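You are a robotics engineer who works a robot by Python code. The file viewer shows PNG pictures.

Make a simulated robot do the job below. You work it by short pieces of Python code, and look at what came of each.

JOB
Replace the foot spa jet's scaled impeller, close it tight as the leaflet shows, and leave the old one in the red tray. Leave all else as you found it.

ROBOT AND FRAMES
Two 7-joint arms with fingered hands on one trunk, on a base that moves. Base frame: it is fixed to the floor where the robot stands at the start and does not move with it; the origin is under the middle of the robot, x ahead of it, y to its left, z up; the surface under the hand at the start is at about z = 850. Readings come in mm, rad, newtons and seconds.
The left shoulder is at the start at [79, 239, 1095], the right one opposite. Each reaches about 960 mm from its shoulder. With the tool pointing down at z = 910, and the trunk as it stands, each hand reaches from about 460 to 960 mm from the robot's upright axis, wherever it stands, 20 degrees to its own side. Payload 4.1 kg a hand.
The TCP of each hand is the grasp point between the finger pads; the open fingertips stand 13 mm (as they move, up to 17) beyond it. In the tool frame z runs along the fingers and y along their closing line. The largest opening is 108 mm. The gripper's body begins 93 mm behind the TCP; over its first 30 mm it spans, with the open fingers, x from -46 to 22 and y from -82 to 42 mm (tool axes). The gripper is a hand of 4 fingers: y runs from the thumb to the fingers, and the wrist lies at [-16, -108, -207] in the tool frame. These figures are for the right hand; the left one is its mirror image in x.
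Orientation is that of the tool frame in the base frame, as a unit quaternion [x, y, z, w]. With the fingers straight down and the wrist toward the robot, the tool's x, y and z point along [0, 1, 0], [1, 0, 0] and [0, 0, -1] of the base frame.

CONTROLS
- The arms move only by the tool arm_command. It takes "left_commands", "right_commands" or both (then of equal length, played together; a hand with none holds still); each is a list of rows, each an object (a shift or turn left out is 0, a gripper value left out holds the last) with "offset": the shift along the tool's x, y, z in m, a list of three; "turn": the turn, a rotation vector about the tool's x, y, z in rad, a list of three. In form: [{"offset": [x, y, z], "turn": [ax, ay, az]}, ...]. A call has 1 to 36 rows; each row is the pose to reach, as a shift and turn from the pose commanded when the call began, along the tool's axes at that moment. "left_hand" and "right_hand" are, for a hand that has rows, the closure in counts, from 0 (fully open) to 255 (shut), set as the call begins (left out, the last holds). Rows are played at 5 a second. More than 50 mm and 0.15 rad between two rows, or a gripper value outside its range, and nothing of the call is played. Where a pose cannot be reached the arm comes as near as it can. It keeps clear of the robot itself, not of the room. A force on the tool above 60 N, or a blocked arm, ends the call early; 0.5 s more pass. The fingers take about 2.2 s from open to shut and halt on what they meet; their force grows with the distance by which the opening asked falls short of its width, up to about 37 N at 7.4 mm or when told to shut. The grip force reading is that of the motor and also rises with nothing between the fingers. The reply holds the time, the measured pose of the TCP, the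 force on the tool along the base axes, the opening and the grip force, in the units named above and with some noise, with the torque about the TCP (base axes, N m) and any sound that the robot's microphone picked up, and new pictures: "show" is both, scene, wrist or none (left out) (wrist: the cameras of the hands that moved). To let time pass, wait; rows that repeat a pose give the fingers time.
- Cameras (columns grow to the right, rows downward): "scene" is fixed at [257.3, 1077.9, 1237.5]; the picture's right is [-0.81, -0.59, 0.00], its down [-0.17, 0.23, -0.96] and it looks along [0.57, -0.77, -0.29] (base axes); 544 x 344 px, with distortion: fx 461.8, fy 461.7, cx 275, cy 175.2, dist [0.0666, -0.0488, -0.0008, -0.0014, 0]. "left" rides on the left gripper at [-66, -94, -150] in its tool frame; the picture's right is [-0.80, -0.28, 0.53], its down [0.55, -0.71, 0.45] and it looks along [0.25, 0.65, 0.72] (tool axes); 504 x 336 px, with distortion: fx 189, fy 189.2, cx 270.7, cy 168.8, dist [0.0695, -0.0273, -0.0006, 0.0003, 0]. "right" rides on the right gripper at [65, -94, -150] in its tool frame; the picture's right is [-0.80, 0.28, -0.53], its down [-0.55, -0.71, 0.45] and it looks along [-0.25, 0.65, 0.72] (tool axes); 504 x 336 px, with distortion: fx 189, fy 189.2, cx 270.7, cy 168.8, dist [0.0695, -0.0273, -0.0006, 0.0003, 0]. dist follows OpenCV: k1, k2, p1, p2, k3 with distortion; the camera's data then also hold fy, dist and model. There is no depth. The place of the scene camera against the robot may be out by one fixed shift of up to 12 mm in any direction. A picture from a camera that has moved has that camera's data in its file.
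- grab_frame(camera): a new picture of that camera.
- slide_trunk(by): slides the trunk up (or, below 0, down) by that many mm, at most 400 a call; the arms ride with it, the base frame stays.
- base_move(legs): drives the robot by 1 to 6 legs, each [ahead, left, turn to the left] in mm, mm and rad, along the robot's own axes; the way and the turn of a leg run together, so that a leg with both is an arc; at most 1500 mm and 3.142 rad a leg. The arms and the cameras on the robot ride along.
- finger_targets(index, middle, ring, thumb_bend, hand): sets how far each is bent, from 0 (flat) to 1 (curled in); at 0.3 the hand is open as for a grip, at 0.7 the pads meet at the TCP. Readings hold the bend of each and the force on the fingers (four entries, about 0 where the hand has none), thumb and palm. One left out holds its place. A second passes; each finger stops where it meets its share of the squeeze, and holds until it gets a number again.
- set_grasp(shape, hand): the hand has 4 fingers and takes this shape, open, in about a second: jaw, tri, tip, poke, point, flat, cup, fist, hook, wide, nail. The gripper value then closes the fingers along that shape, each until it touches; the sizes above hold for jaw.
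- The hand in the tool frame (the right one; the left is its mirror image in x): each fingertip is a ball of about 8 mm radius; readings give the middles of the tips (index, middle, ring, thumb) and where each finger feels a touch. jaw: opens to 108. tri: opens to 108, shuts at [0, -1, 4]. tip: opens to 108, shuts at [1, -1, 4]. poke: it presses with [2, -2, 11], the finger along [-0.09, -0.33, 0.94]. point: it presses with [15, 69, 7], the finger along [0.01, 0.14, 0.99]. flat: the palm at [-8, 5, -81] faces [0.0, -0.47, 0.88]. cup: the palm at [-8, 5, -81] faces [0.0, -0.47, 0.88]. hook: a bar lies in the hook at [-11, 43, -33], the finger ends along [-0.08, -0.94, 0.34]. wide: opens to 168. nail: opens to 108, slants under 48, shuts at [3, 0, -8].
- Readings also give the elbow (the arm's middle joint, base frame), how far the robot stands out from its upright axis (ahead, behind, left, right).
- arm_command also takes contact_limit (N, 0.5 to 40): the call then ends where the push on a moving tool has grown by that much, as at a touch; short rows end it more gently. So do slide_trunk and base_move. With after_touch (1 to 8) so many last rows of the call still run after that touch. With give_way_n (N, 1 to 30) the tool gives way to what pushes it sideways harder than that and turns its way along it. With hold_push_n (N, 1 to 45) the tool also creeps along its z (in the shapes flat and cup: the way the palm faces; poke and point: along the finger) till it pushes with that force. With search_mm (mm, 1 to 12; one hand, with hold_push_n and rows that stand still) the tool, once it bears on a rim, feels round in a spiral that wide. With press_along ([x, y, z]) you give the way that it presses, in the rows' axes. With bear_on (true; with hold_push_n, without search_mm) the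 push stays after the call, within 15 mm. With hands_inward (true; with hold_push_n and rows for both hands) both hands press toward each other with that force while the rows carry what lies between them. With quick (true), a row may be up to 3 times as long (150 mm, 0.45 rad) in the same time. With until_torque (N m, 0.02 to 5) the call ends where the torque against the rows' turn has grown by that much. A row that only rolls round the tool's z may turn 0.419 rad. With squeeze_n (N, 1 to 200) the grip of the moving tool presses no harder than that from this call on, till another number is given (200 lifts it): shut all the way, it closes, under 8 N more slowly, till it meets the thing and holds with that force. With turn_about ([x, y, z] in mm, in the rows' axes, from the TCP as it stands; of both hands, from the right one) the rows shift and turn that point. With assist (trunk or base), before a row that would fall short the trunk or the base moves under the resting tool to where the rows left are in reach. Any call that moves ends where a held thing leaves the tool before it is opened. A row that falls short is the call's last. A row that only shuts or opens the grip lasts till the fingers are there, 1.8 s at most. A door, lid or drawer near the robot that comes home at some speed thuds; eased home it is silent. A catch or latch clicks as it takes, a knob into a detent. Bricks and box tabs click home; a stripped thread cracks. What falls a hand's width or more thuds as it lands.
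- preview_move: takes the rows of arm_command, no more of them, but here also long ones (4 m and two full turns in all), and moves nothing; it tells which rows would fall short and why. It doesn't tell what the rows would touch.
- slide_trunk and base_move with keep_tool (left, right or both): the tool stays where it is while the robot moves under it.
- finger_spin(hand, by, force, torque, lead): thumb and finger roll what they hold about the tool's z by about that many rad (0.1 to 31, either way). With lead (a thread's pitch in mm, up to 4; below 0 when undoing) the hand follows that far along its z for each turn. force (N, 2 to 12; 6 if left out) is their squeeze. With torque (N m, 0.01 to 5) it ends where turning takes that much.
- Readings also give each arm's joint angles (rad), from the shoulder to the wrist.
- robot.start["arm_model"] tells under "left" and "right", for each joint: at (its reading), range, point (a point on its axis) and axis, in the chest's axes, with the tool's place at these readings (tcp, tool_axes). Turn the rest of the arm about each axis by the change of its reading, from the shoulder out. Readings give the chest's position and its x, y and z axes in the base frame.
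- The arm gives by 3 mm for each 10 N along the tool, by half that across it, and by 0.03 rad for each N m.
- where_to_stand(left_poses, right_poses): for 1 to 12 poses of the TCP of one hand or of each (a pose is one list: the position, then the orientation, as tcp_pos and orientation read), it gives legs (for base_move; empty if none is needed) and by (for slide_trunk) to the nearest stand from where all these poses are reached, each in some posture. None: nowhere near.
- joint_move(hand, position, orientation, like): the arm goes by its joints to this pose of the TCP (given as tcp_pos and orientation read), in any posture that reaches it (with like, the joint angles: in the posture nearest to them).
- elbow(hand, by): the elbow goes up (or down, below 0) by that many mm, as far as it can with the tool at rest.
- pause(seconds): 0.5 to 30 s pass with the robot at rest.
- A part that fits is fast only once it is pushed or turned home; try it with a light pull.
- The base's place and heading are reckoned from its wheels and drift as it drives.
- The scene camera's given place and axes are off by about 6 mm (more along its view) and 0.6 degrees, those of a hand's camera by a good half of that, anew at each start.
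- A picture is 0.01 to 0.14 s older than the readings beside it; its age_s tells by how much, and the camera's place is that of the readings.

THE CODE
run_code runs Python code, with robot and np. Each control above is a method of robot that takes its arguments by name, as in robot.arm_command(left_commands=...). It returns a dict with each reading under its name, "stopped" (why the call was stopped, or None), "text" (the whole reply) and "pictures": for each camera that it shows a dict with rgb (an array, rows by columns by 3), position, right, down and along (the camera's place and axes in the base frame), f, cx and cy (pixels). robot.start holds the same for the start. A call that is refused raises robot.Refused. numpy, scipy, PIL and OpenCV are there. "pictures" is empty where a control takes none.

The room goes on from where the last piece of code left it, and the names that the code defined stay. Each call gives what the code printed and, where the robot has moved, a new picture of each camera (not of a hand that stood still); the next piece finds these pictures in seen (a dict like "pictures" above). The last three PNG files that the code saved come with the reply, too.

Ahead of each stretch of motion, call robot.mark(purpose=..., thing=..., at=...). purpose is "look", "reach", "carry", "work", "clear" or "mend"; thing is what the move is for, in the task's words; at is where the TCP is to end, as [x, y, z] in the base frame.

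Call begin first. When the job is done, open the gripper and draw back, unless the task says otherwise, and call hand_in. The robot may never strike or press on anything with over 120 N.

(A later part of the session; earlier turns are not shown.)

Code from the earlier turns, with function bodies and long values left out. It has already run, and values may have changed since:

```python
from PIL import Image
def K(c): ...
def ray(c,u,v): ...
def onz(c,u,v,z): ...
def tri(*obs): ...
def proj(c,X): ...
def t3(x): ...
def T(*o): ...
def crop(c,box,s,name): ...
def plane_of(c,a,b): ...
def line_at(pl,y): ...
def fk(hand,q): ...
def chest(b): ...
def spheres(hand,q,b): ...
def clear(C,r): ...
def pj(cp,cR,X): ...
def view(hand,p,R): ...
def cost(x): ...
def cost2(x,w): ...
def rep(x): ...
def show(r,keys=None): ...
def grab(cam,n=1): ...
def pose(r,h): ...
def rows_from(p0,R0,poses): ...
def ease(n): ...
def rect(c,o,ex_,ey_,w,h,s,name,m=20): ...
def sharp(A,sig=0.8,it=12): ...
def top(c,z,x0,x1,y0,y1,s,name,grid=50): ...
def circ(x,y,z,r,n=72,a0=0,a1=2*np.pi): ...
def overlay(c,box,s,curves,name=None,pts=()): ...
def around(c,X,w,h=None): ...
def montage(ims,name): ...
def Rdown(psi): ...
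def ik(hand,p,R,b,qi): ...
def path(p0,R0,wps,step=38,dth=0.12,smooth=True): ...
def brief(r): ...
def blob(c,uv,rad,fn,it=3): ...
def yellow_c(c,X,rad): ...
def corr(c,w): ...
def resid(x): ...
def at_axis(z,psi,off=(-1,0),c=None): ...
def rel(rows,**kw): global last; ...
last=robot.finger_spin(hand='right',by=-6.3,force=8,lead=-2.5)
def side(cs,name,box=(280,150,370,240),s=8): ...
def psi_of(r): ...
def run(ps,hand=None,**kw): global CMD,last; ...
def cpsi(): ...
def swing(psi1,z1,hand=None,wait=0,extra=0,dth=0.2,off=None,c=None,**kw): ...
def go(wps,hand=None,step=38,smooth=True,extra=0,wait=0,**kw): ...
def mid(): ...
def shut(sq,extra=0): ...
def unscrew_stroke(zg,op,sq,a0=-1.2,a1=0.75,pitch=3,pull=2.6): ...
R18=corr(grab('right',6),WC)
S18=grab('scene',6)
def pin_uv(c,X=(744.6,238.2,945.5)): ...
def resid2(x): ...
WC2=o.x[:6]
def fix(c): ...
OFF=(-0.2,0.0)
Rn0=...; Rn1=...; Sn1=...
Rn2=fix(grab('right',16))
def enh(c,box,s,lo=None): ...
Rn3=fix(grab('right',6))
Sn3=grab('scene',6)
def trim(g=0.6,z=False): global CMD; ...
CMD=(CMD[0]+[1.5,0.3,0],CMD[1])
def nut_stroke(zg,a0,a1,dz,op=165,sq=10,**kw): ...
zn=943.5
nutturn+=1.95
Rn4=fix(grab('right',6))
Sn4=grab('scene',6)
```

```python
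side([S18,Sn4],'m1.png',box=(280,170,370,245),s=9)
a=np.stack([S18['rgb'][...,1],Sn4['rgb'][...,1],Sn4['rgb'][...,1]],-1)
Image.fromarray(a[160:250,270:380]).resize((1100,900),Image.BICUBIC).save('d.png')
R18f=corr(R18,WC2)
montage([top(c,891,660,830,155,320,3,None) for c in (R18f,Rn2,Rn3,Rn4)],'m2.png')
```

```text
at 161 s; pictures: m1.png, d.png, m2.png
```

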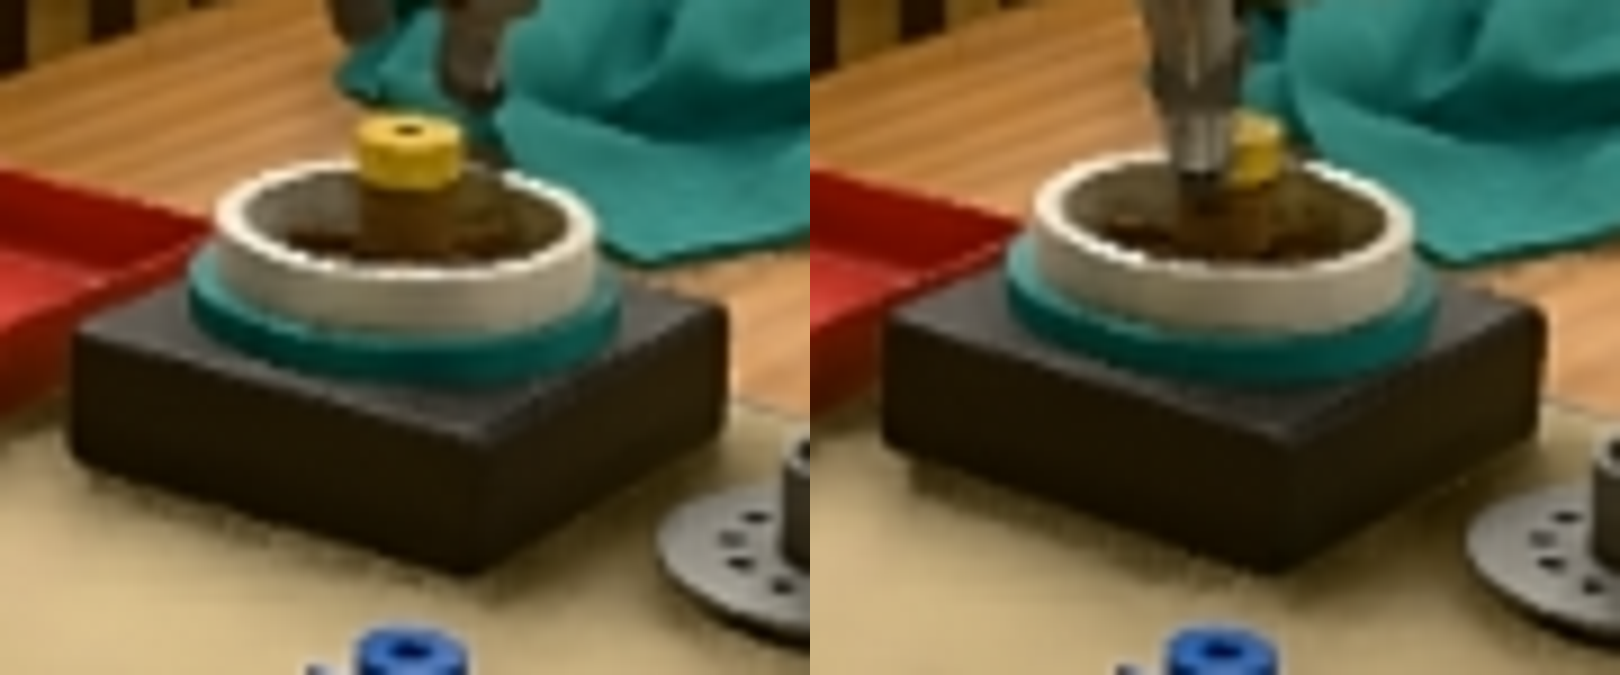

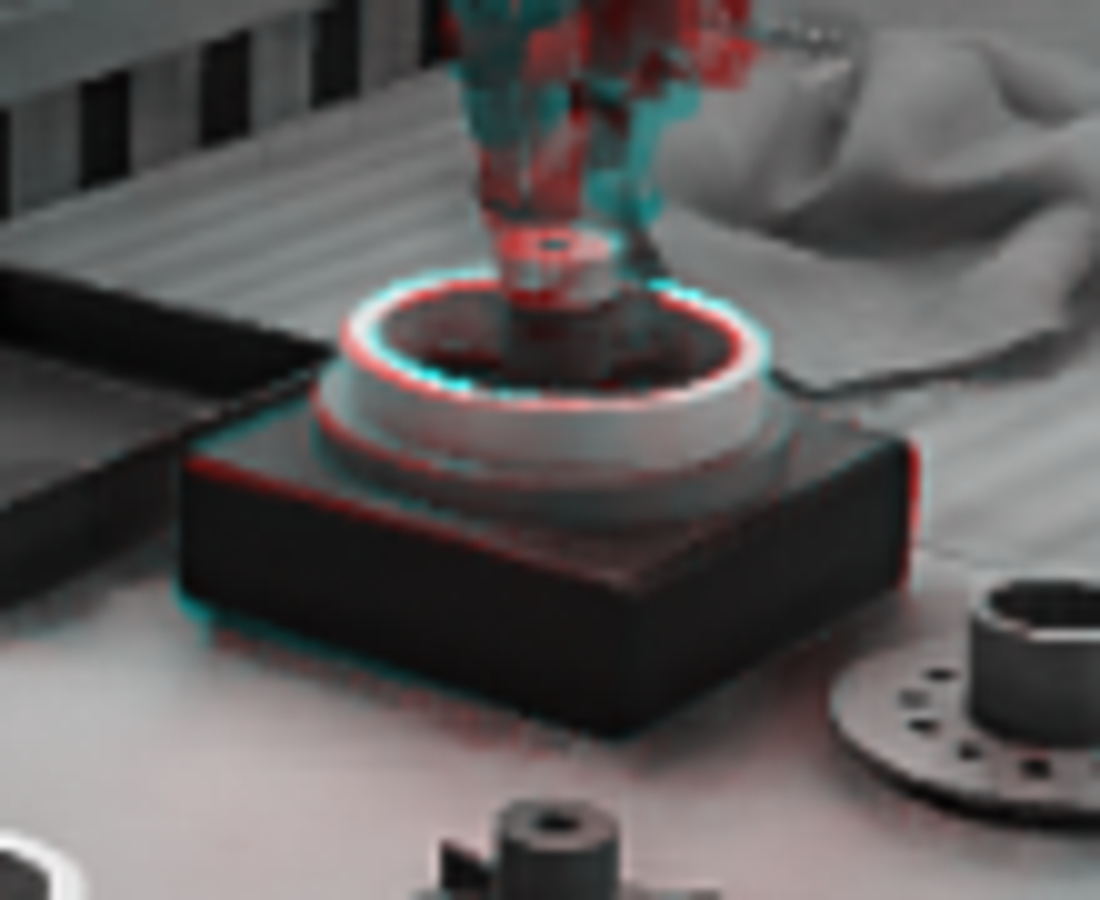

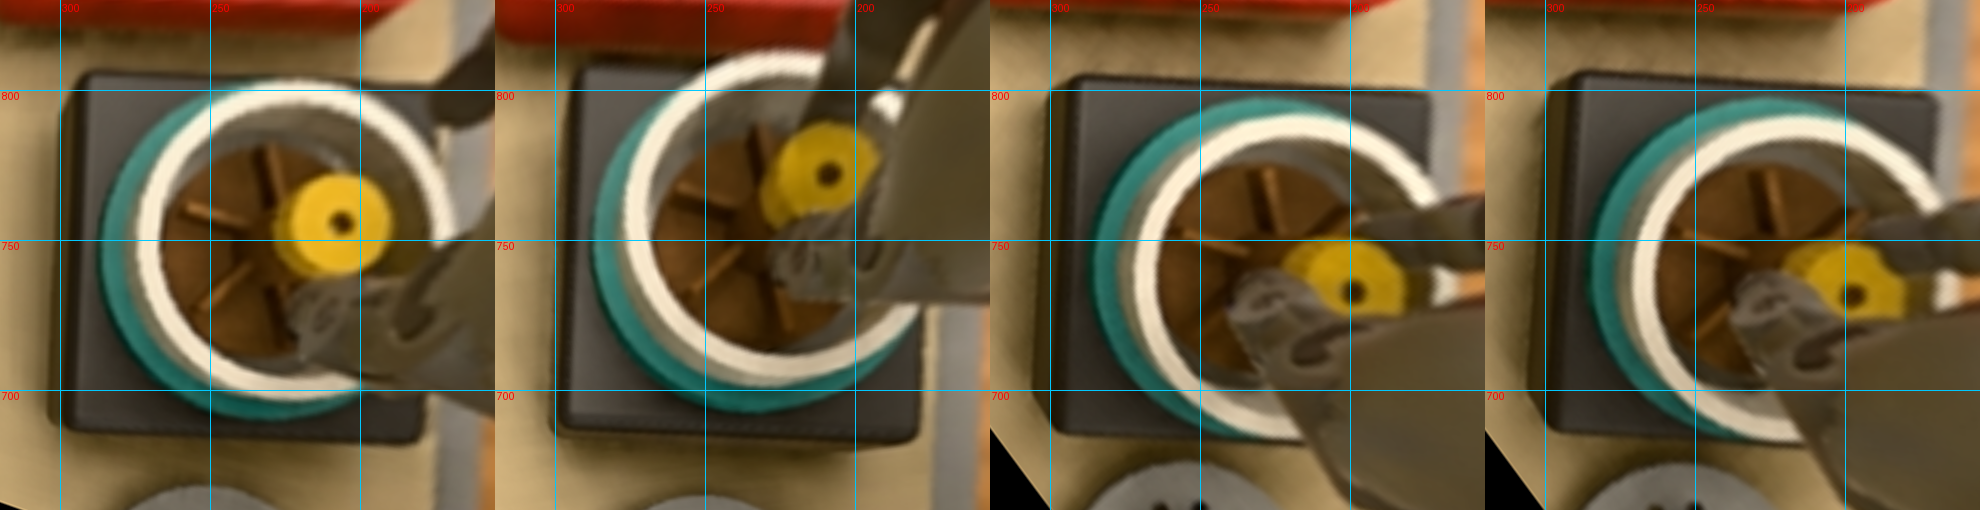

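```python
robot.mark(purpose='mend',thing="impeller's nut",at=[743,238,972])
run([CMD],160);print(trim(1.0))
go([at_axis(974,-1.0,OFF)],step=15)
last=robot.set_grasp(shape='tri',hand='right');brief(last);print(last['right_fingertips'])
R20=fix(grab('right',6));S20=grab('scene',6)
print('pin',onz(R20,*pin_uv(R20),946), 'err',pose(last,'right')[0]-CMD[0])
a=np.stack([S18['rgb'][...,1],S20['rgb'][...,1],S20['rgb'][...,1]],-1)
Image.fromarray(a[160:250,270:380]).resize((1100,900),Image.BICUBIC).save('d.png')
```

```text
t 163.6 stop None | tcp [745.4 237.9 947.1] psi -1.201 z [0.005, -0.005, -1.0] | F [0.1, 0.2, 0.7] T [0.01, 0.0, -0.01] open 39.5 grip 0.2 ff [0.0, 0.0, 0.1, 0.0, 0.1, 0.1] tips [0.7, 27.6, 5.2] [-1.5, -27.8, 2.8]
   >> right joints allow a turn about the tool's z of: [4.014, -1.92]
   meanF [2.25, 0.87, -0.8]
[ 1.91 -0.37  0.  ]
t 164.6 stop None | tcp [741.1 239.5 974.1] psi -0.999 z [0.002, 0.001, -1.0] | F [0.0, 0.6, 0.2] T [0.01, -0.02, 0.04] open 39.5 grip 0.0 ff [0.0, 0.0, 0.0, 0.0, 0.1, 0.1] tips [0.7, 27.6, 5.2] [-1.5, -27.8, 2.8]
   >> right joints allow a turn about the tool's z of: [4.014, -1.745]
t 165.5 stop None | tcp [741.1 239.2 973.6] psi -1.001 z [-0.002, -0.001, -1.0] | F [0.1, -0.1, 0.2] T [0.01, 0.02, 0.05] open 100.9 grip 0.1 ff [0.0, 0.0, 0.0, 0.0, 0.0, 0.0] tips [5.4, 58.4, 5.4] [-7.6, -59.9, 2.1]
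[[5.4, 58.4, 5.4], [-10.0, 56.4, 4.3], [-27.0, -7.8, -59.7], [-7.6, -59.9, 2.1]]
pin [744.23 238.3  946.  ] err [-2.37  0.89 -0.4 ]
at 166 s; pictures: scene, right, d.png
```

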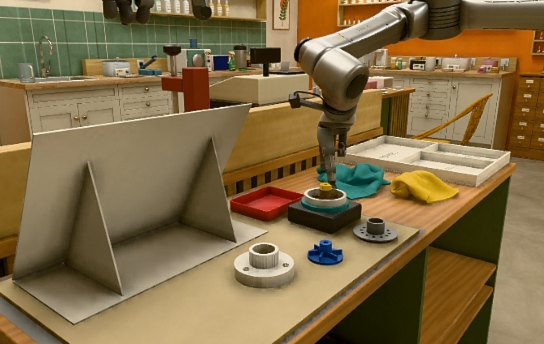

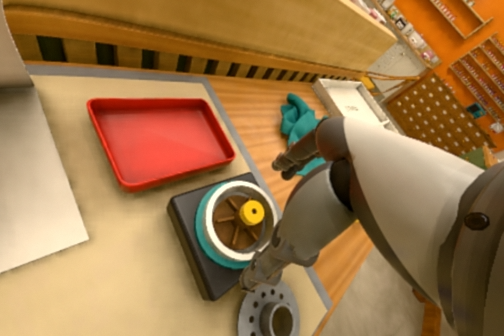

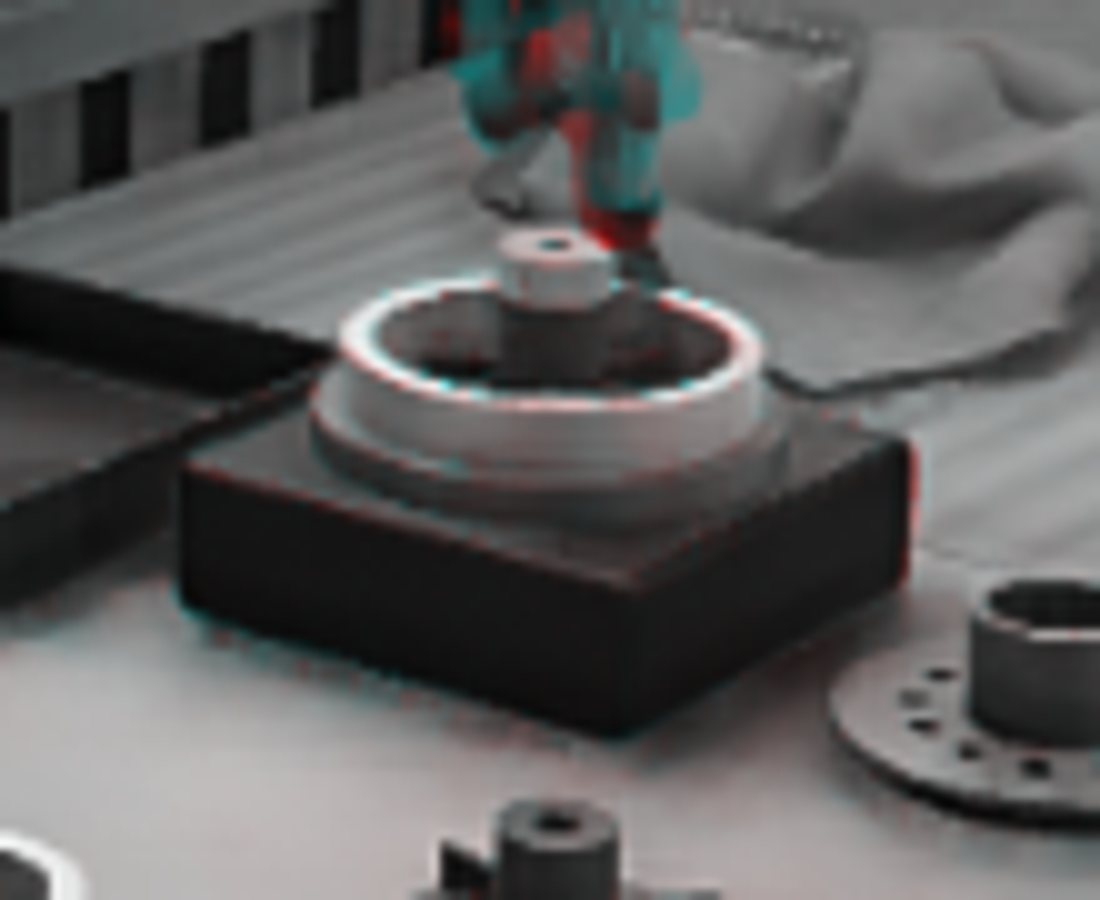

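```python
AX=np.array([743.4,238.0]);OFF=(-1.0,0.0)
trim(0.5)
robot.mark(purpose='reach',thing="impeller's nut",at=[743,238,943])
go([at_axis(943.5,-1.0,OFF)],hand=150,step=8,extra=1)
print(last['right_fingertips'],'err',pose(last,'right')[0]-CMD[0])
R21=fix(grab('right',6))
def in_tool(X):
    p,R=pose(last,'right');return R.T@(np.array(X)-p)
X=onz(R21,*pin_uv(R21),946);print('pin',X,'tool',in_tool(X))
overlay(R21,(210,140,320,270),7,[circ(*AX,946,13)],'c1.png');
```

```text
t 167.2 stop None | tcp [742.3 237.2 942.8] psi -1.001 z [-0.002, -0.001, -1.0] | F [-1.0, -0.3, 0.0] T [0.02, 0.04, -0.01] open 45.8 grip 0.1 ff [0.0, 0.1, 0.0, 0.0, 0.1, 0.0] tips [8.2, 29.4, 4.8] [-3.3, -33.1, 3.2]
   >> right joints allow a turn about the tool's z of: [4.189, -1.745]
[[8.2, 29.4, 4.8], [-8.5, 29.9, 4.2], [-27.0, -7.8, -59.7], [-3.3, -33.1, 3.2]] err [-1.94 -1.34 -0.7 ]
pin [744.35 238.7  946.  ] tool [ 2.53 -0.16 -3.2 ]
at 167 s; pictures: scene, right, c1.png
```

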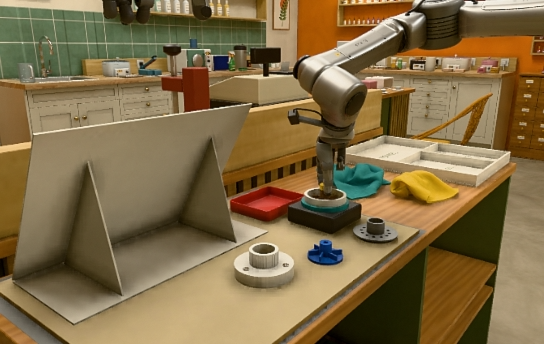

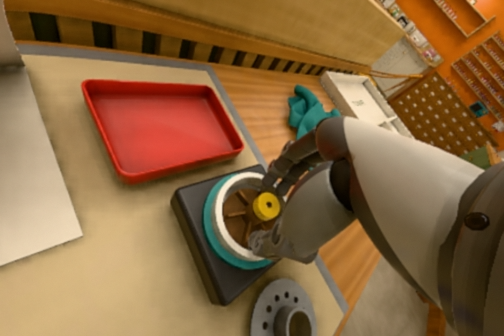

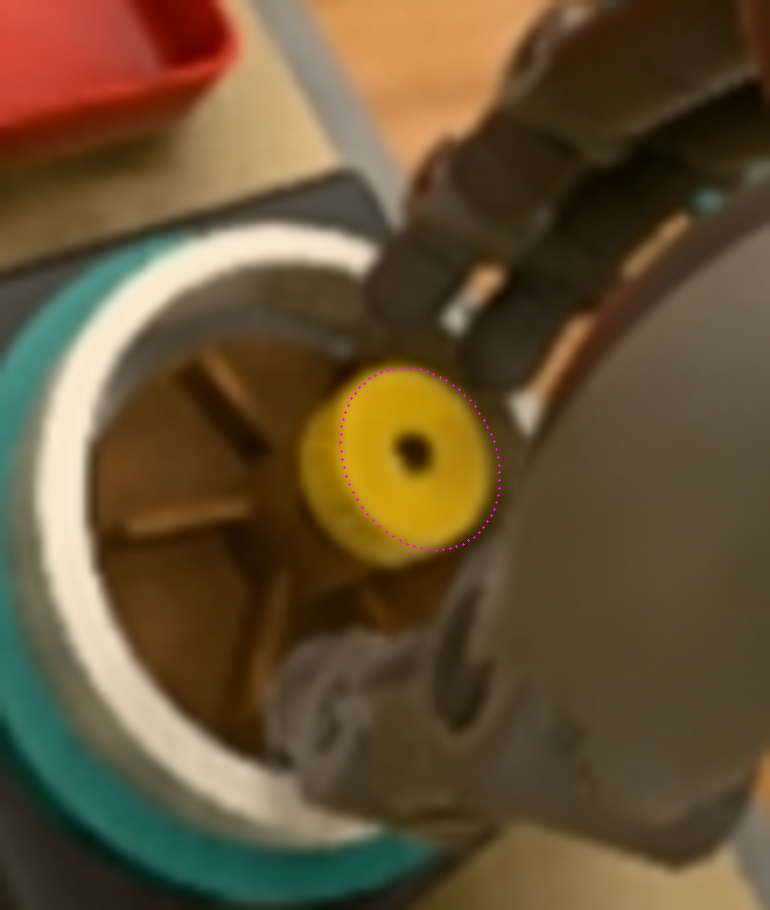

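```python
AX=np.array([743.9,238.3]);OFF=(-0.2,-0.8)
trim(0.9)
run([at_axis(943.5,-1.0,OFF)]*2)
shut(25);print(last['right_fingertips'],'err',pose(last,'right')[0]-CMD[0])
robot.mark(purpose='work',thing="impeller's nut",at=[744,238,944])
for a in (-0.85,-0.7,-0.55):
    swing(a,943.5,until_torque=0.45)
    if last['stopped'] or abs(last['right_ft_torque'][2])>0.45:break
R22=fix(grab('right',6));S22=grab('scene',6)
montage([top(c,891,660,830,155,320,4,None) for c in (R21,R22)],'m2.png')
```

```text
t 167.8 stop None | tcp [746.2 237.6 943.5] psi -1.001 z [-0.002, -0.001, -1.0] | F [-0.6, 0.1, -0.8] T [0.01, -0.01, 0.01] open 44.5 grip 0.0 ff [0.1, 0.0, 0.1, 0.1, 0.0, 0.1] tips [9.1, 29.5, 4.9] [-2.9, -31.0, 2.2]
   >> right joints allow a turn about the tool's z of: [4.189, -1.745]
t 169.7 stop None | tcp [747.3 238.6 943.1] psi -1.001 z [0.0, 0.0, -1.0] | F [2.6, -0.3, 0.0] T [-0.01, -0.03, -0.02] open 14.5 grip 25.4 ff [13.7, 12.2, 0.0, 0.1, 21.1, 0.0] tips [8.3, 12.3, 3.8] [0.0, -16.5, 3.2]
   >> right_touch: [[5.4, 8.9, 4.1], [-7.9, 11.6, 3.6], -, [-1.6, -10.5, 2.7]]
   >> right joints allow a turn about the tool's z of: [4.189, -1.745]
   meanF [0.74, -0.63, 0.02]
   pinch mid tool, world [ 4.15 -2.1   3.5 ] [749.66 242.61 939.6 ]
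[[8.3, 12.3, 3.8], [-8.3, 17.0, 3.8], [-27.4, -8.3, -65.2], [0.0, -16.5, 3.2]] err [ 2.8   0.87 -0.4 ]
t 170.6 stop None | tcp [745.8 239.1 943.3] psi -0.858 z [0.0, 0.0, -1.0] | F [3.4, -0.8, 0.5] T [-0.04, -0.09, -0.24] open 13.1 grip 24.7 ff [12.1, 14.1, 0.1, 0.0, 25.3, 0.0] tips [9.1, 12.7, 5.1] [0.0, -16.0, 2.2]
   >> right_touch: [[6.6, 8.5, 4.8], [-7.7, 11.1, 4.7], -, [-2.5, -11.2, 2.2]]
   >> right joints allow a turn about the tool's z of: [4.363, -1.571]
t 171.5 stop None | tcp [745.4 239.5 943.2] psi -0.708 z [0.001, -0.006, -1.0] | F [3.3, -1.2, -0.2] T [-0.04, -0.03, -0.19] open 13.0 grip 24.9 ff [11.8, 14.5, 0.1, 0.1, 23.8, 0.0] tips [9.1, 12.7, 5.1] [0.0, -16.0, 2.2]
   >> right_touch: [[7.6, 9.6, 4.9], [-7.9, 10.9, 3.4], -, [-2.5, -10.8, 1.7]]
   >> right joints allow a turn about the tool's z of: [4.538, -1.396]
t 172.4 stop None | tcp [745.9 240.3 942.9] psi -0.554 z [0.004, -0.007, -1.0] | F [1.3, 0.6, 0.8] T [-0.02, -0.06, -0.04] open 12.9 grip 25.0 ff [12.3, 13.0, 0.0, 0.0, 22.9, 0.1] tips [9.1, 12.7, 5.1] [0.0, -16.0, 2.2]
   >> right_touch: [[7.7, 8.3, 4.8], [-8.7, 11.5, 4.1], -, [-1.8, -11.0, 2.3]]
   >> right joints allow a turn about the tool's z of: [4.538, -1.396]
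at 172 s; pictures: scene, right, m2.png
```

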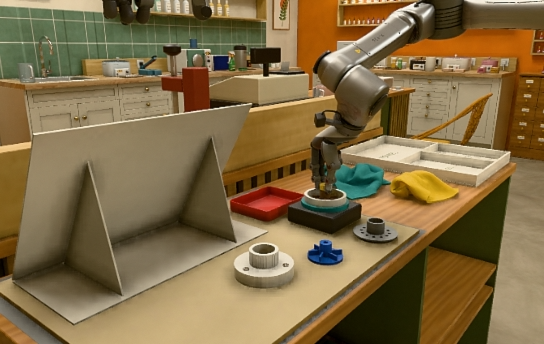

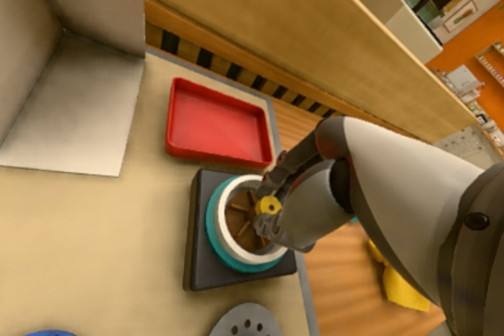

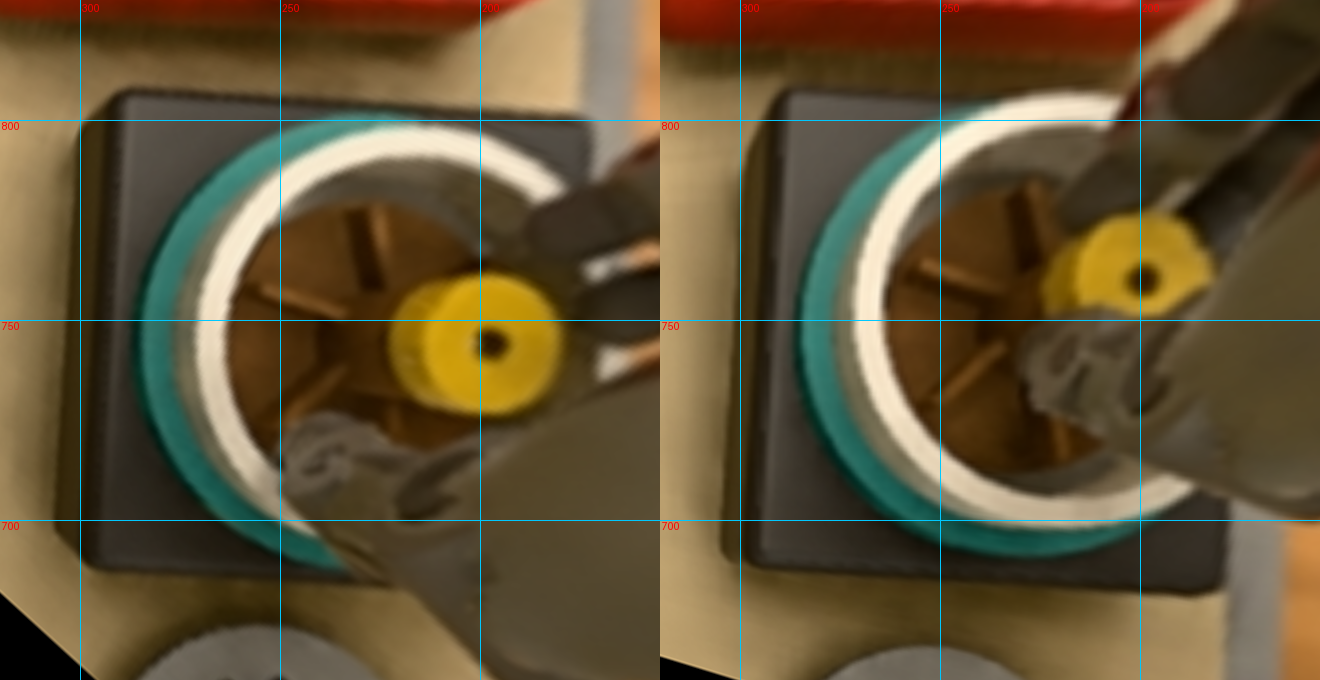

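```python
print(trim(0.6))
nutturn=0.45
z0=last['right_tcp_pos'][2]
swing(0.75,943.5+2.8,extra=2);nutturn+=1.3
print('rise',last['right_tcp_pos'][2]-z0,last['right_fingertips'])
S23=grab('scene',6);R23=fix(grab('right',6))
overlay(R23,(210,140,320,270),6,[],'c1.png');side([S20,S23],'m1.png',box=(280,150,370,240))
```

```text
[1.21 2.25 0.  ]
t 175.3 stop None | tcp [743.2 239.2 943.8] psi 0.752 z [0.001, -0.003, -1.0] | F [-2.5, 1.6, -3.7] T [0.06, 0.01, -0.05] open 12.5 grip 24.9 ff [11.7, 11.1, 0.1, 0.1, 22.4, 0.1] tips [8.9, 10.1, 5.2] [0.3, -17.0, 3.1]
   >> right_touch: [[6.8, 7.0, 4.9], [-8.5, 10.5, 4.5], -, [-1.5, -12.5, 3.6]]
   >> right joints allow a turn about the tool's z of: [5.934, 0.0]
   meanF [-2.58, 0.83, -3.67]
rise 0.8999999999999773 [[8.9, 10.1, 5.2], [-9.3, 15.2, 4.4], [-26.7, -4.2, -71.0], [0.3, -17.0, 3.1]]
at 175 s; pictures: scene, right, c1.png, m1.png
```

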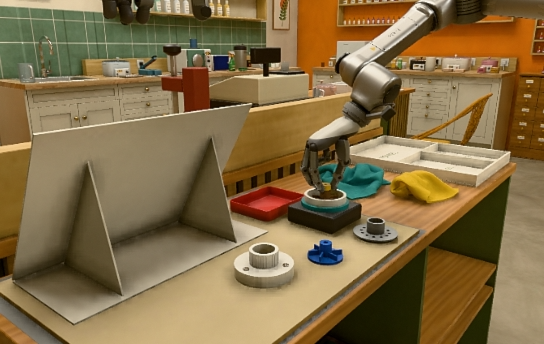

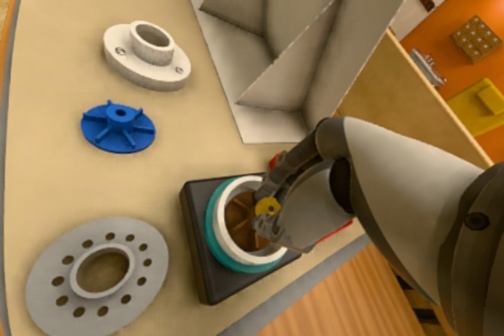

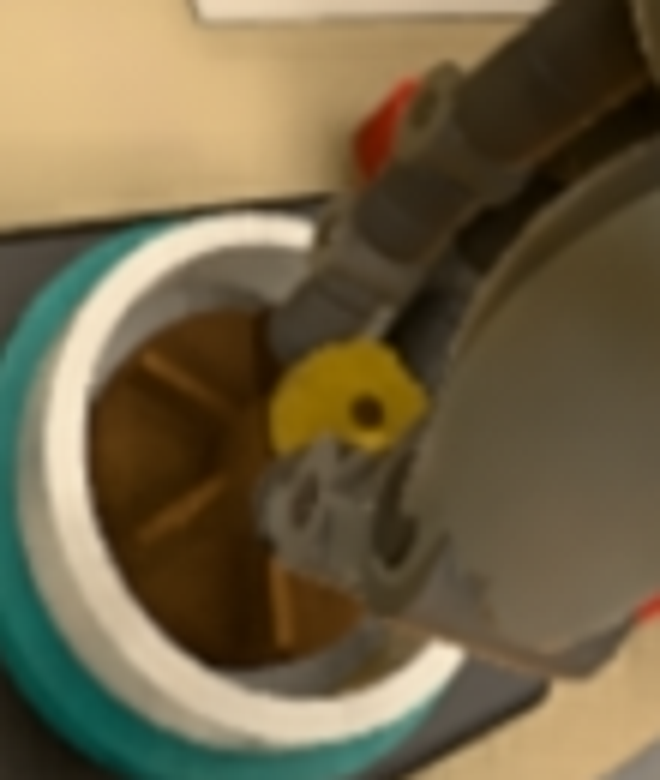

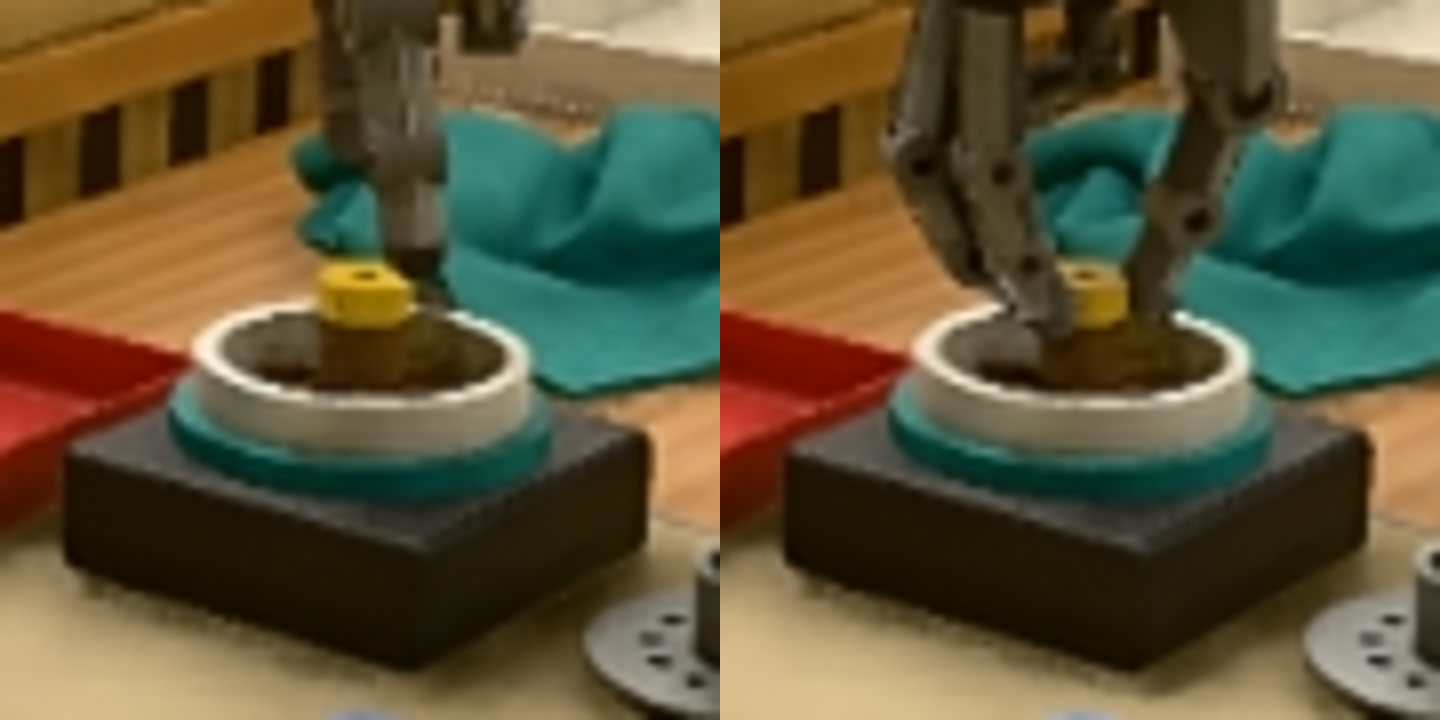

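```python
def mid():
    p,R=pose(last,'right');t=np.array(last['right_fingertips'])
    if last['right_shape']=='tri': m=((t[0]+t[1])/2+t[3])/2
    else: m=(t[0]+t[3])/2
    return m,p+R@m
def nut_stroke(zg,a0,a1,dz,op=160,sq=16,**kw):
    run([CMD],op)
    swing(a0,zg,extra=1);e=trim(0.4);print('   err',e)
    if last['stopped']:return 0,0
    run([at_axis(zg,a0,OFF)]*3,255,squeeze_n=sq)
    if last['right_grip_force']<0.7*sq: run([CMD])
    z0=last['right_tcp_pos'][2];print('   mid',*mid())
    swing(a1,zg+dz,extra=2,**kw)
    d=last['right_tcp_pos'][2]-z0;F=(last.get('right_mean force') or last['right_wrist_force'])
    print('=== rise %.1f F'%d,F);return d,F[2]
zn=943.9
robot.mark(purpose='work',thing="impeller's nut",at=[744,238,947])
for k in range(3):
    d,Fz=nut_stroke(zn,-1.2,0.75,3.4);zn+=0.45;nutturn+=1.95;print('turned',nutturn)
    if last['stopped'] or Fz>-1.8 or abs(last['right_ft_torque'][2])>0.15:break
S24=grab('scene',6);R24=fix(grab('right',6))
overlay(R24,(210,140,320,270),6,[],'c1.png');side([S23,S24],'m1.png',box=(295,150,355,215),s=12)
```

```text
t 177.4 stop None | tcp [743.1 238.8 943.9] psi 0.750 z [0.003, -0.003, -1.0] | F [-0.7, -0.3, 0.5] T [-0.01, 0.03, 0.02] open 41.0 grip 0.0 ff [0.0, 0.0, 0.0, 0.0, 0.0, 0.1] tips [8.6, 28.1, 3.9] [-2.1, -27.7, 3.7]
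   >> right joints allow a turn about the tool's z of: [5.934, 0.0]
   meanF [-0.02, 0.23, -0.45]
t 180.7 stop None | tcp [743.6 236.9 943.6] psi -1.203 z [-0.002, 0.002, -1.0] | F [0.6, 0.9, 0.5] T [0.0, -0.02, 0.04] open 41.2 grip 0.1 ff [0.1, 0.0, 0.1, 0.0, 0.0, 0.0] tips [8.6, 28.1, 3.9] [-2.1, -27.7, 3.7]
   >> right joints allow a turn about the tool's z of: [4.014, -1.92]
   err [-0.78 -0.73  0.  ]
t 182.6 stop None | tcp [743.5 236.4 943.7] psi -1.201 z [-0.002, -0.002, -1.0] | F [-1.4, -1.0, 0.3] T [-0.04, 0.0, 0.0] open 16.4 grip 11.4 ff [4.6, 6.3, 0.1, 0.0, 9.6, 0.1] tips [9.5, 16.2, 3.8] [0.0, -17.4, 3.5]
   >> right_touch: [[7.0, 12.4, 4.7], [-5.8, 9.7, 3.9], -, [-0.3, -10.8, 2.8]]
   >> right joints allow a turn about the tool's z of: [4.014, -1.92]
   meanF [-0.45, -0.55, -0.11]
   mid [ 0.1  -1.    3.67] [743.23 237.36 940.02]
t 186.3 stop None | tcp [744.5 235.9 944.9] psi 0.754 z [0.002, -0.001, -1.0] | F [-1.6, -5.9, -4.6] T [-0.01, -0.03, -0.01] open 16.4 grip 16.6 ff [4.6, 8.6, 0.0, 0.1, 14.9, 0.1] tips [9.2, 15.3, 4.0] [0.0, -17.4, 3.5]
   >> right_touch: [[4.8, 11.3, 3.1], [-6.9, 10.0, 4.5], -, [0.2, -12.3, 2.7]]
   >> right joints allow a turn about the tool's z of: [5.934, 0.0]
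   meanF [-0.41, -5.54, -3.49]
=== rise 1.2 F [-0.41, -5.54, -3.49]
turned 3.7
t 188.8 stop None | tcp [743.3 236.6 944.2] psi 0.756 z [0.005, -0.004, -1.0] | F [0.4, -0.1, -0.6] T [0.02, 0.0, 0.02] open 40.9 grip 0.0 ff [0.0, 0.0, 0.1, 0.0, 0.0, 0.0] tips [9.6, 27.3, 3.7] [-1.3, -28.7, 2.3]
   >> right joints allow a turn about the tool's z of: [5.934, 0.0]
   meanF [0.29, -0.07, -0.27]
t 191.9 stop None | tcp [744.2 238.2 944.4] psi -1.207 z [0.002, 0.002, -1.0] | F [-0.7, 0.3, 0.3] T [-0.02, 0.03, -0.02] open 40.9 grip 0.0 ff [0.0, 0.0, 0.0, 0.0, 0.0, 0.1] tips [9.6, 27.3, 3.7] [-1.3, -28.7, 2.3]
   >> right joints allow a turn about the tool's z of: [4.014, -1.92]
   err [-0.18  0.57  0.  ]
t 194.2 stop None | tcp [744.7 237.2 944.7] psi -1.203 z [0.002, 0.002, -1.0] | F [-0.7, -1.8, 0.2] T [-0.05, -0.02, 0.0] open 17.2 grip 16.3 ff [6.6, 7.7, 0.0, 0.0, 13.3, 0.1] tips [10.4, 14.6, 4.3] [-0.1, -16.5, 3.7]
   >> right_touch: [[7.9, 9.8, 3.9], [-7.9, 10.1, 4.1], -, [-0.6, -10.9, 3.3]]
   >> right joints allow a turn about the tool's z of: [4.014, -1.92]
   meanF [-0.19, -1.85, -0.03]
   mid [ 0.2  -0.95  3.98] [744.55 238.17 940.73]
t 197.9 stop None | tcp [746.1 237.5 946.5] psi 0.746 z [0.001, -0.003, -1.0] | F [2.1, -5.8, -4.1] T [-0.03, -0.02, 0.0] open 15.2 grip 15.9 ff [5.5, 7.4, 0.0, 0.1, 13.7, 0.1] tips [10.0, 13.6, 3.9] [-1.4, -17.5, 3.6]
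   >> right_touch: [[7.7, 8.2, 3.6], [-7.3, 8.8, 3.2], -, [1.1, -13.2, 3.3]]
   >> right joints allow a turn about the tool's z of: [5.934, 0.0]
   meanF [0.74, -5.85, -3.97]
=== rise 1.8 F [0.74, -5.85, -3.97]
turned 5.65
t 199.9 stop None | tcp [745.3 237.1 945.6] psi 0.746 z [0.0, -0.004, -1.0] | F [0.7, 0.0, 0.0] T [0.0, 0.0, 0.0] open 41.0 grip 0.0 ff [0.0, 0.0, 0.0, 0.1, 0.0, 0.0] tips [9.9, 26.6, 3.7] [-1.5, -29.3, 3.6]
   >> right joints allow a turn about the tool's z of: [5.934, 0.0]
   meanF [0.63, -1.26, -0.48]
t 203.1 stop None | tcp [744.6 238.8 945.4] psi -1.205 z [0.001, 0.004, -1.0] | F [0.6, -0.7, -0.1] T [0.01, 0.02, -0.01] open 41.0 grip 0.0 ff [0.0, 0.1, 0.1, 0.1, 0.0, 0.0] tips [9.9, 26.6, 3.7] [-1.5, -29.3, 3.6]
   >> right joints allow a turn about the tool's z of: [4.014, -1.92]
   err [0.22 1.17 0.  ]
t 205.0 stop None | tcp [745.8 236.4 944.2] psi -1.203 z [0.002, 0.002, -1.0] | F [-0.2, -0.5, -0.4] T [-0.01, 0.01, 0.0] open 18.0 grip 12.8 ff [5.9, 6.4, 0.1, 0.0, 9.7, 0.0] tips [9.2, 13.7, 3.0] [0.3, -18.4, 3.0]
   >> right_touch: [[6.2, 10.1, 4.2], [-6.4, 10.8, 3.4], -, [-1.0, -11.1, 3.3]]
   >> right joints allow a turn about the tool's z of: [4.014, -1.92]
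   meanF [0.52, 0.01, -0.04]
   mid [ 0.07 -2.05  3.23] [745.14 238.35 940.98]
t 208.7 stop None | tcp [745.6 237.2 947.7] psi 0.750 z [0.002, -0.001, -1.0] | F [0.6, -1.8, -8.4] T [-0.05, 0.02, -0.02] open 14.4 grip 16.0 ff [6.0, 8.8, 0.0, 0.0, 12.6, 0.0] tips [10.7, 12.9, 4.2] [0.3, -18.4, 3.0]
   >> right_touch: [[6.6, 8.9, 3.8], [-6.0, 11.4, 3.9], -, [-0.7, -12.0, 3.6]]
   >> right joints allow a turn about the tool's z of: [5.934, 0.0]
   meanF [0.25, -3.2, -6.27]
=== rise 3.5 F [0.25, -3.2, -6.27]
turned 7.6000000000000005
at 209 s; pictures: scene, c1.png, m1.png
```

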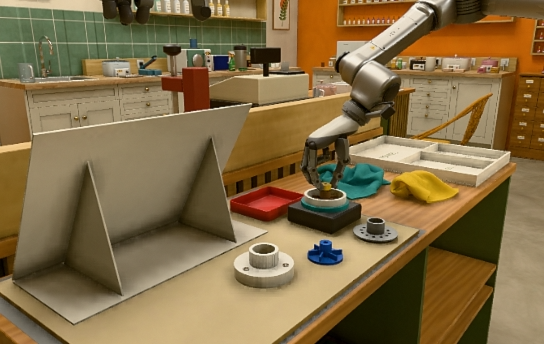

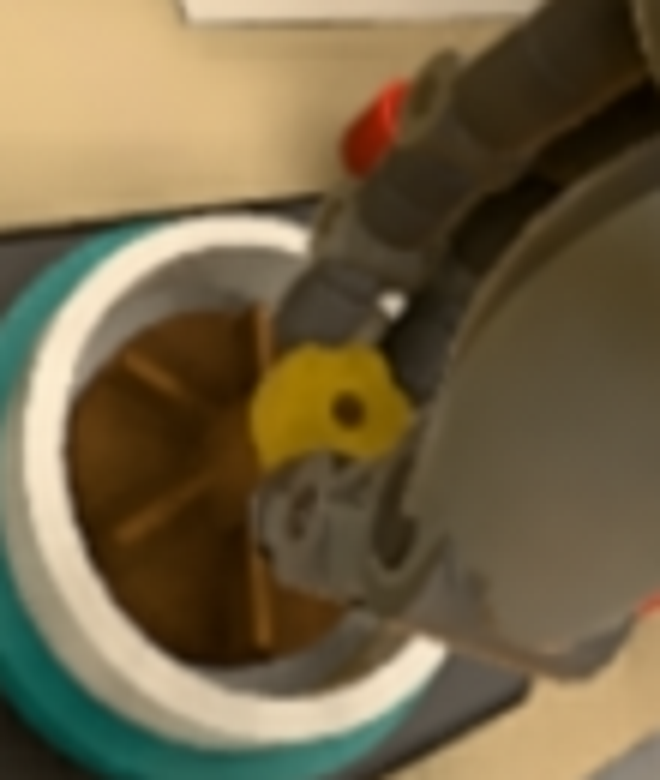

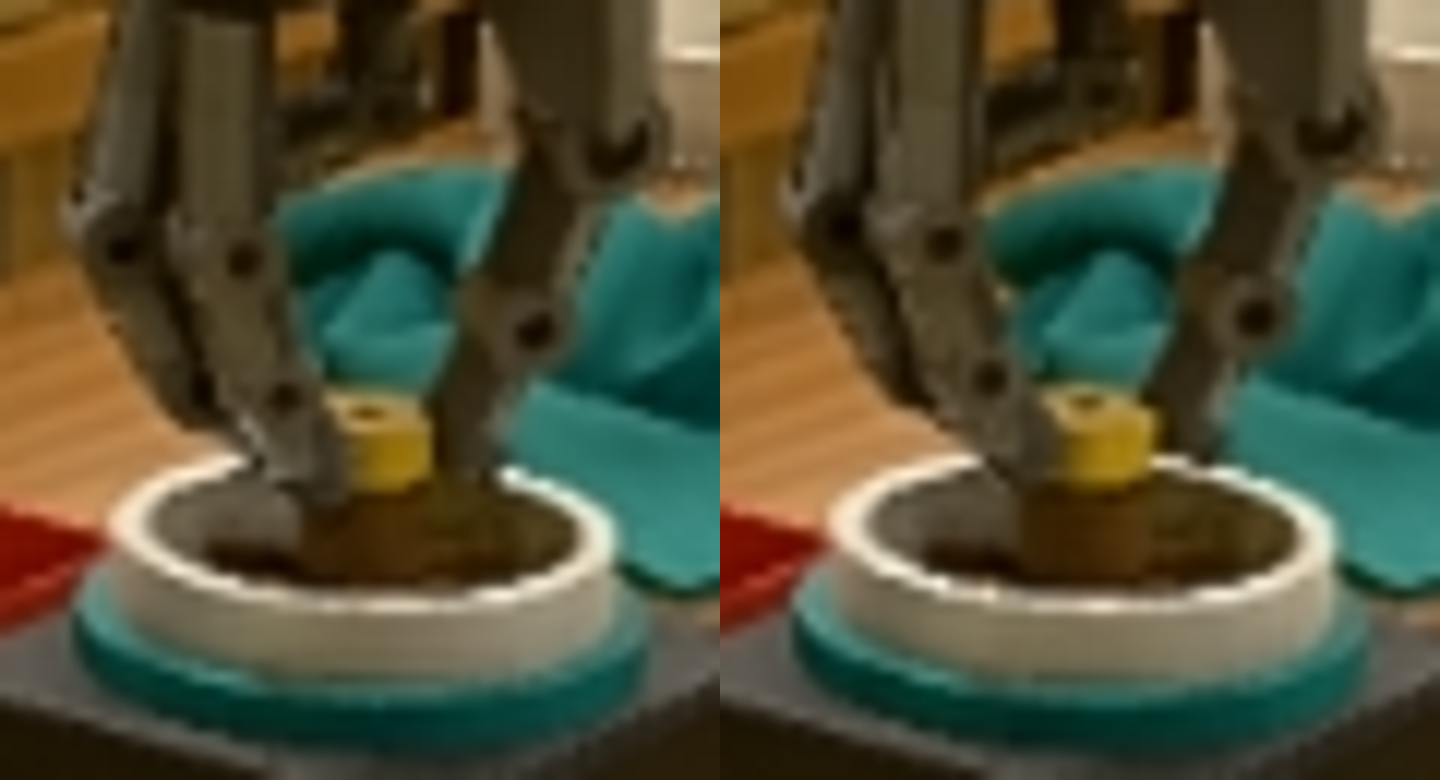

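```python
zn=944.8
for k in range(4):
    d,Fz=nut_stroke(zn,-1.2,0.75,3.0);zn+=0.45;nutturn+=1.95;print('turned',nutturn)
    if last['stopped'] or Fz>-1.5 or abs(last['right_ft_torque'][2])>0.15:break
S25=grab('scene',6);R25=fix(grab('right',6))
overlay(R25,(210,140,320,270),6,[],'c1.png');side([S23,S25],'m1.png',box=(295,150,355,215),s=12)
```

```text
t 211.4 stop None | tcp [744.7 236.7 945.6] psi 0.754 z [0.004, -0.002, -1.0] | F [-0.5, -0.6, 0.0] T [-0.01, -0.02, 0.0] open 40.4 grip 0.1 ff [0.1, 0.1, 0.1, 0.0, 0.0, 0.0] tips [10.0, 28.2, 3.7] [-2.8, -28.3, 3.0]
   >> right joints allow a turn about the tool's z of: [5.934, 0.0]
   meanF [0.38, -0.23, -0.36]
t 214.7 stop None | tcp [744.6 236.4 945.4] psi -1.207 z [-0.006, -0.001, -1.0] | F [-0.3, 0.2, 0.6] T [-0.05, 0.03, -0.02] open 40.3 grip 0.1 ff [0.0, 0.0, 0.0, 0.0, 0.1, 0.0] tips [10.0, 28.2, 3.7] [-2.8, -28.3, 3.0]
   >> right joints allow a turn about the tool's z of: [4.014, -1.92]
   err [ 0.22 -1.23  0.  ]
t 216.8 stop None | tcp [744.9 236.7 945. ] psi -1.203 z [-0.004, -0.003, -1.0] | F [-0.5, -1.8, 0.7] T [-0.02, -0.02, 0.01] open 16.6 grip 16.1 ff [8.9, 6.3, 0.0, 0.0, 12.7, 0.0] tips [9.9, 14.2, 4.9] [0.5, -19.2, 3.4]
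   >> right_touch: [[8.2, 9.5, 5.2], [-6.6, 10.2, 3.6], -, [-0.2, -12.1, 3.2]]
   >> right joints allow a turn about the tool's z of: [4.014, -1.92]
   meanF [-0.26, -2.77, 0.9]
   mid [ 0.23 -2.53  3.88] [744.19 239.13 941.12]
t 220.5 stop None | tcp [745.7 238.9 945.4] psi 0.753 z [0.004, 0.0, -1.0] | F [-1.6, -2.6, -3.0] T [0.0, 0.01, -0.03] open 16.7 grip 16.1 ff [5.5, 6.2, 0.0, 0.1, 13.2, 0.1] tips [10.8, 12.0, 3.7] [-1.5, -17.7, 2.1]
   >> right_touch: [[6.0, 10.0, 3.6], [-7.3, 9.3, 3.2], -, [0.3, -12.8, 2.7]]
   >> right joints allow a turn about the tool's z of: [5.934, 0.0]
   meanF [-1.26, -3.35, -2.95]
=== rise 0.4 F [-1.26, -3.35, -2.95]
turned 9.55
t 222.4 stop None | tcp [745.5 238.6 945.5] psi 0.753 z [0.003, 0.001, -1.0] | F [-0.3, 0.2, 0.5] T [-0.01, -0.01, -0.01] open 40.3 grip 0.1 ff [0.0, 0.0, 0.0, 0.0, 0.0, 0.0] tips [9.5, 28.3, 4.5] [-1.4, -27.9, 3.2]
   >> right joints allow a turn about the tool's z of: [5.934, 0.0]
   meanF [-0.3, -0.5, -0.7]
t 225.6 stop None | tcp [743.3 238.3 945. ] psi -1.201 z [-0.004, 0.001, -1.0] | F [1.3, 0.3, 0.5] T [0.01, 0.03, 0.0] open 41.5 grip 0.1 ff [0.0, 0.0, 0.0, 0.0, 0.0, 0.0] tips [9.5, 28.3, 4.5] [-1.4, -27.9, 3.2]
   >> right joints allow a turn about the tool's z of: [4.014, -1.92]
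   err [-1.08  0.67  0.  ]
t 227.9 stop None | tcp [745.6 236.9 946.5] psi -1.203 z [-0.004, -0.001, -1.0] | F [1.2, -2.0, 0.0] T [-0.06, 0.0, 0.0] open 16.8 grip 15.9 ff [7.2, 8.6, 0.0, 0.0, 12.2, 0.0] tips [10.2, 13.3, 4.4] [0.0, -18.1, 2.9]
   >> right_touch: [[7.0, 8.9, 3.6], [-7.4, 9.7, 4.0], -, [-2.4, -12.4, 2.7]]
   >> right joints allow a turn about the tool's z of: [4.014, -1.92]
   meanF [0.86, -1.99, 0.01]
   mid [ 0.02 -2.08  3.67] [744.86 238.84 942.83]
t 231.6 stop None | tcp [746.3 240.1 946.6] psi 0.753 z [-0.003, -0.001, -1.0] | F [-2.4, -0.7, -3.0] T [-0.01, -0.01, -0.03] open 15.5 grip 15.8 ff [6.2, 7.0, 0.1, 0.1, 13.8, 0.0] tips [8.9, 11.6, 3.5] [-0.7, -18.7, 2.6]
   >> right_touch: [[6.0, 7.9, 4.0], [-7.9, 8.3, 4.3], -, [-2.2, -12.8, 3.5]]
   >> right joints allow a turn about the tool's z of: [5.934, 0.0]
   meanF [-1.8, -1.81, -3.11]
=== rise 0.1 F [-1.8, -1.81, -3.11]
turned 11.5
t 233.3 stop None | tcp [744.8 238.9 949.2] psi 0.750 z [-0.003, -0.003, -1.0] | F [0.1, 0.0, -0.1] T [-0.02, 0.0, -0.02] open 40.9 grip 0.0 ff [0.0, 0.0, 0.0, 0.0, 0.0, 0.1] tips [9.1, 26.6, 4.2] [-1.8, -28.3, 2.7]
   >> right joints allow a turn about the tool's z of: [5.934, 0.0]
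   meanF [-0.39, -0.12, -0.68]
t 236.7 stop None | tcp [744.8 237.6 945.7] psi -1.201 z [-0.004, 0.001, -1.0] | F [-0.5, 0.2, 0.3] T [0.0, -0.03, 0.01] open 41.0 grip 0.0 ff [0.0, 0.0, 0.0, 0.0, 0.0, 0.0] tips [9.1, 26.6, 4.2] [-1.8, -28.3, 2.7]
   >> right joints allow a turn about the tool's z of: [4.014, -1.92]
   err [ 0.42 -0.03  0.  ]
t 239.0 stop None | tcp [745.  236.3 946.3] psi -1.199 z [-0.004, -0.001, -1.0] | F [-0.2, -2.8, 0.5] T [-0.09, -0.04, 0.02] open 14.1 grip 16.0 ff [7.7, 8.9, 0.1, 0.0, 12.5, 0.0] tips [9.5, 14.2, 4.2] [0.5, -18.8, 3.1]
   >> right_touch: [[6.8, 11.1, 4.4], [-5.6, 10.1, 4.8], -, [-0.3, -12.0, 3.4]]
   >> right joints allow a turn about the tool's z of: [4.014, -1.92]
   meanF [0.4, -2.37, 0.15]
   mid [ 0.35 -2.25  3.78] [744.49 238.52 942.53]
t 242.7 stop None | tcp [745.1 239.7 947.1] psi 0.750 z [0.004, 0.0, -1.0] | F [1.0, -2.5, -3.5] T [-0.01, 0.02, -0.02] open 14.3 grip 16.3 ff [7.4, 10.1, 0.0, 0.1, 14.6, 0.0] tips [8.6, 13.2, 4.6] [-1.2, -19.1, 2.6]
   >> right_touch: [[5.5, 10.0, 3.5], [-7.4, 8.9, 3.8], -, [0.4, -13.3, 3.7]]
   >> right joints allow a turn about the tool's z of: [5.934, 0.0]
   meanF [0.03, -3.39, -3.42]
=== rise 0.8 F [0.03, -3.39, -3.42]
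turned 13.45
t 244.7 stop None | tcp [744.8 239.8 947.3] psi 0.750 z [0.001, 0.002, -1.0] | F [-0.2, 0.2, 0.1] T [-0.01, 0.01, -0.02] open 40.5 grip 0.1 ff [0.1, 0.0, 0.1, 0.0, 0.0, 0.0] tips [9.9, 27.0, 4.8] [-2.5, -29.1, 2.8]
   >> right joints allow a turn about the tool's z of: [5.934, 0.0]
   meanF [1.03, -1.27, -0.72]
t 247.9 stop None | tcp [745.  237.9 946.9] psi -1.205 z [-0.004, 0.001, -1.0] | F [0.2, -0.1, 0.6] T [0.01, 0.01, -0.01] open 40.5 grip 0.1 ff [0.0, 0.0, 0.0, 0.0, 0.0, 0.1] tips [9.9, 27.0, 4.8] [-2.5, -29.1, 2.8]
   >> right joints allow a turn about the tool's z of: [4.014, -1.92]
   err [0.62 0.27 0.  ]
t 250.2 stop None | tcp [744.8 238.2 946.4] psi -1.201 z [-0.002, -0.0, -1.0] | F [1.1, -0.8, -0.1] T [0.02, 0.04, 0.0] open 15.4 grip 13.2 ff [7.0, 4.9, 0.0, 0.0, 12.0, 0.0] tips [11.2, 12.5, 5.1] [-1.2, -18.7, 2.8]
   >> right_touch: [[7.9, 8.6, 4.9], [-8.4, 9.6, 3.6], -, [-0.5, -13.1, 2.7]]
   >> right joints allow a turn about the tool's z of: [4.014, -1.92]
   meanF [0.64, -1.13, 0.27]
   mid [-0.35 -2.77  3.65] [743.46 240.66 942.75]
t 253.9 stop None | tcp [745.  238.2 947.7] psi 0.748 z [-0.001, 0.003, -1.0] | F [-1.9, -1.3, -4.3] T [0.02, -0.01, 0.0] open 13.7 grip 15.7 ff [6.3, 6.5, 0.0, 0.0, 13.6, 0.0] tips [9.6, 12.3, 4.5] [-1.5, -19.3, 2.5]
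   >> right_touch: [[7.2, 7.4, 4.5], [-9.6, 9.3, 4.1], -, [-1.8, -13.3, 3.1]]
   >> right joints allow a turn about the tool's z of: [5.934, 0.0]
   meanF [-0.58, -1.14, -4.37]
=== rise 1.3 F [-0.58, -1.14, -4.37]
turned 15.399999999999999
at 254 s; pictures: scene, c1.png, m1.png
```

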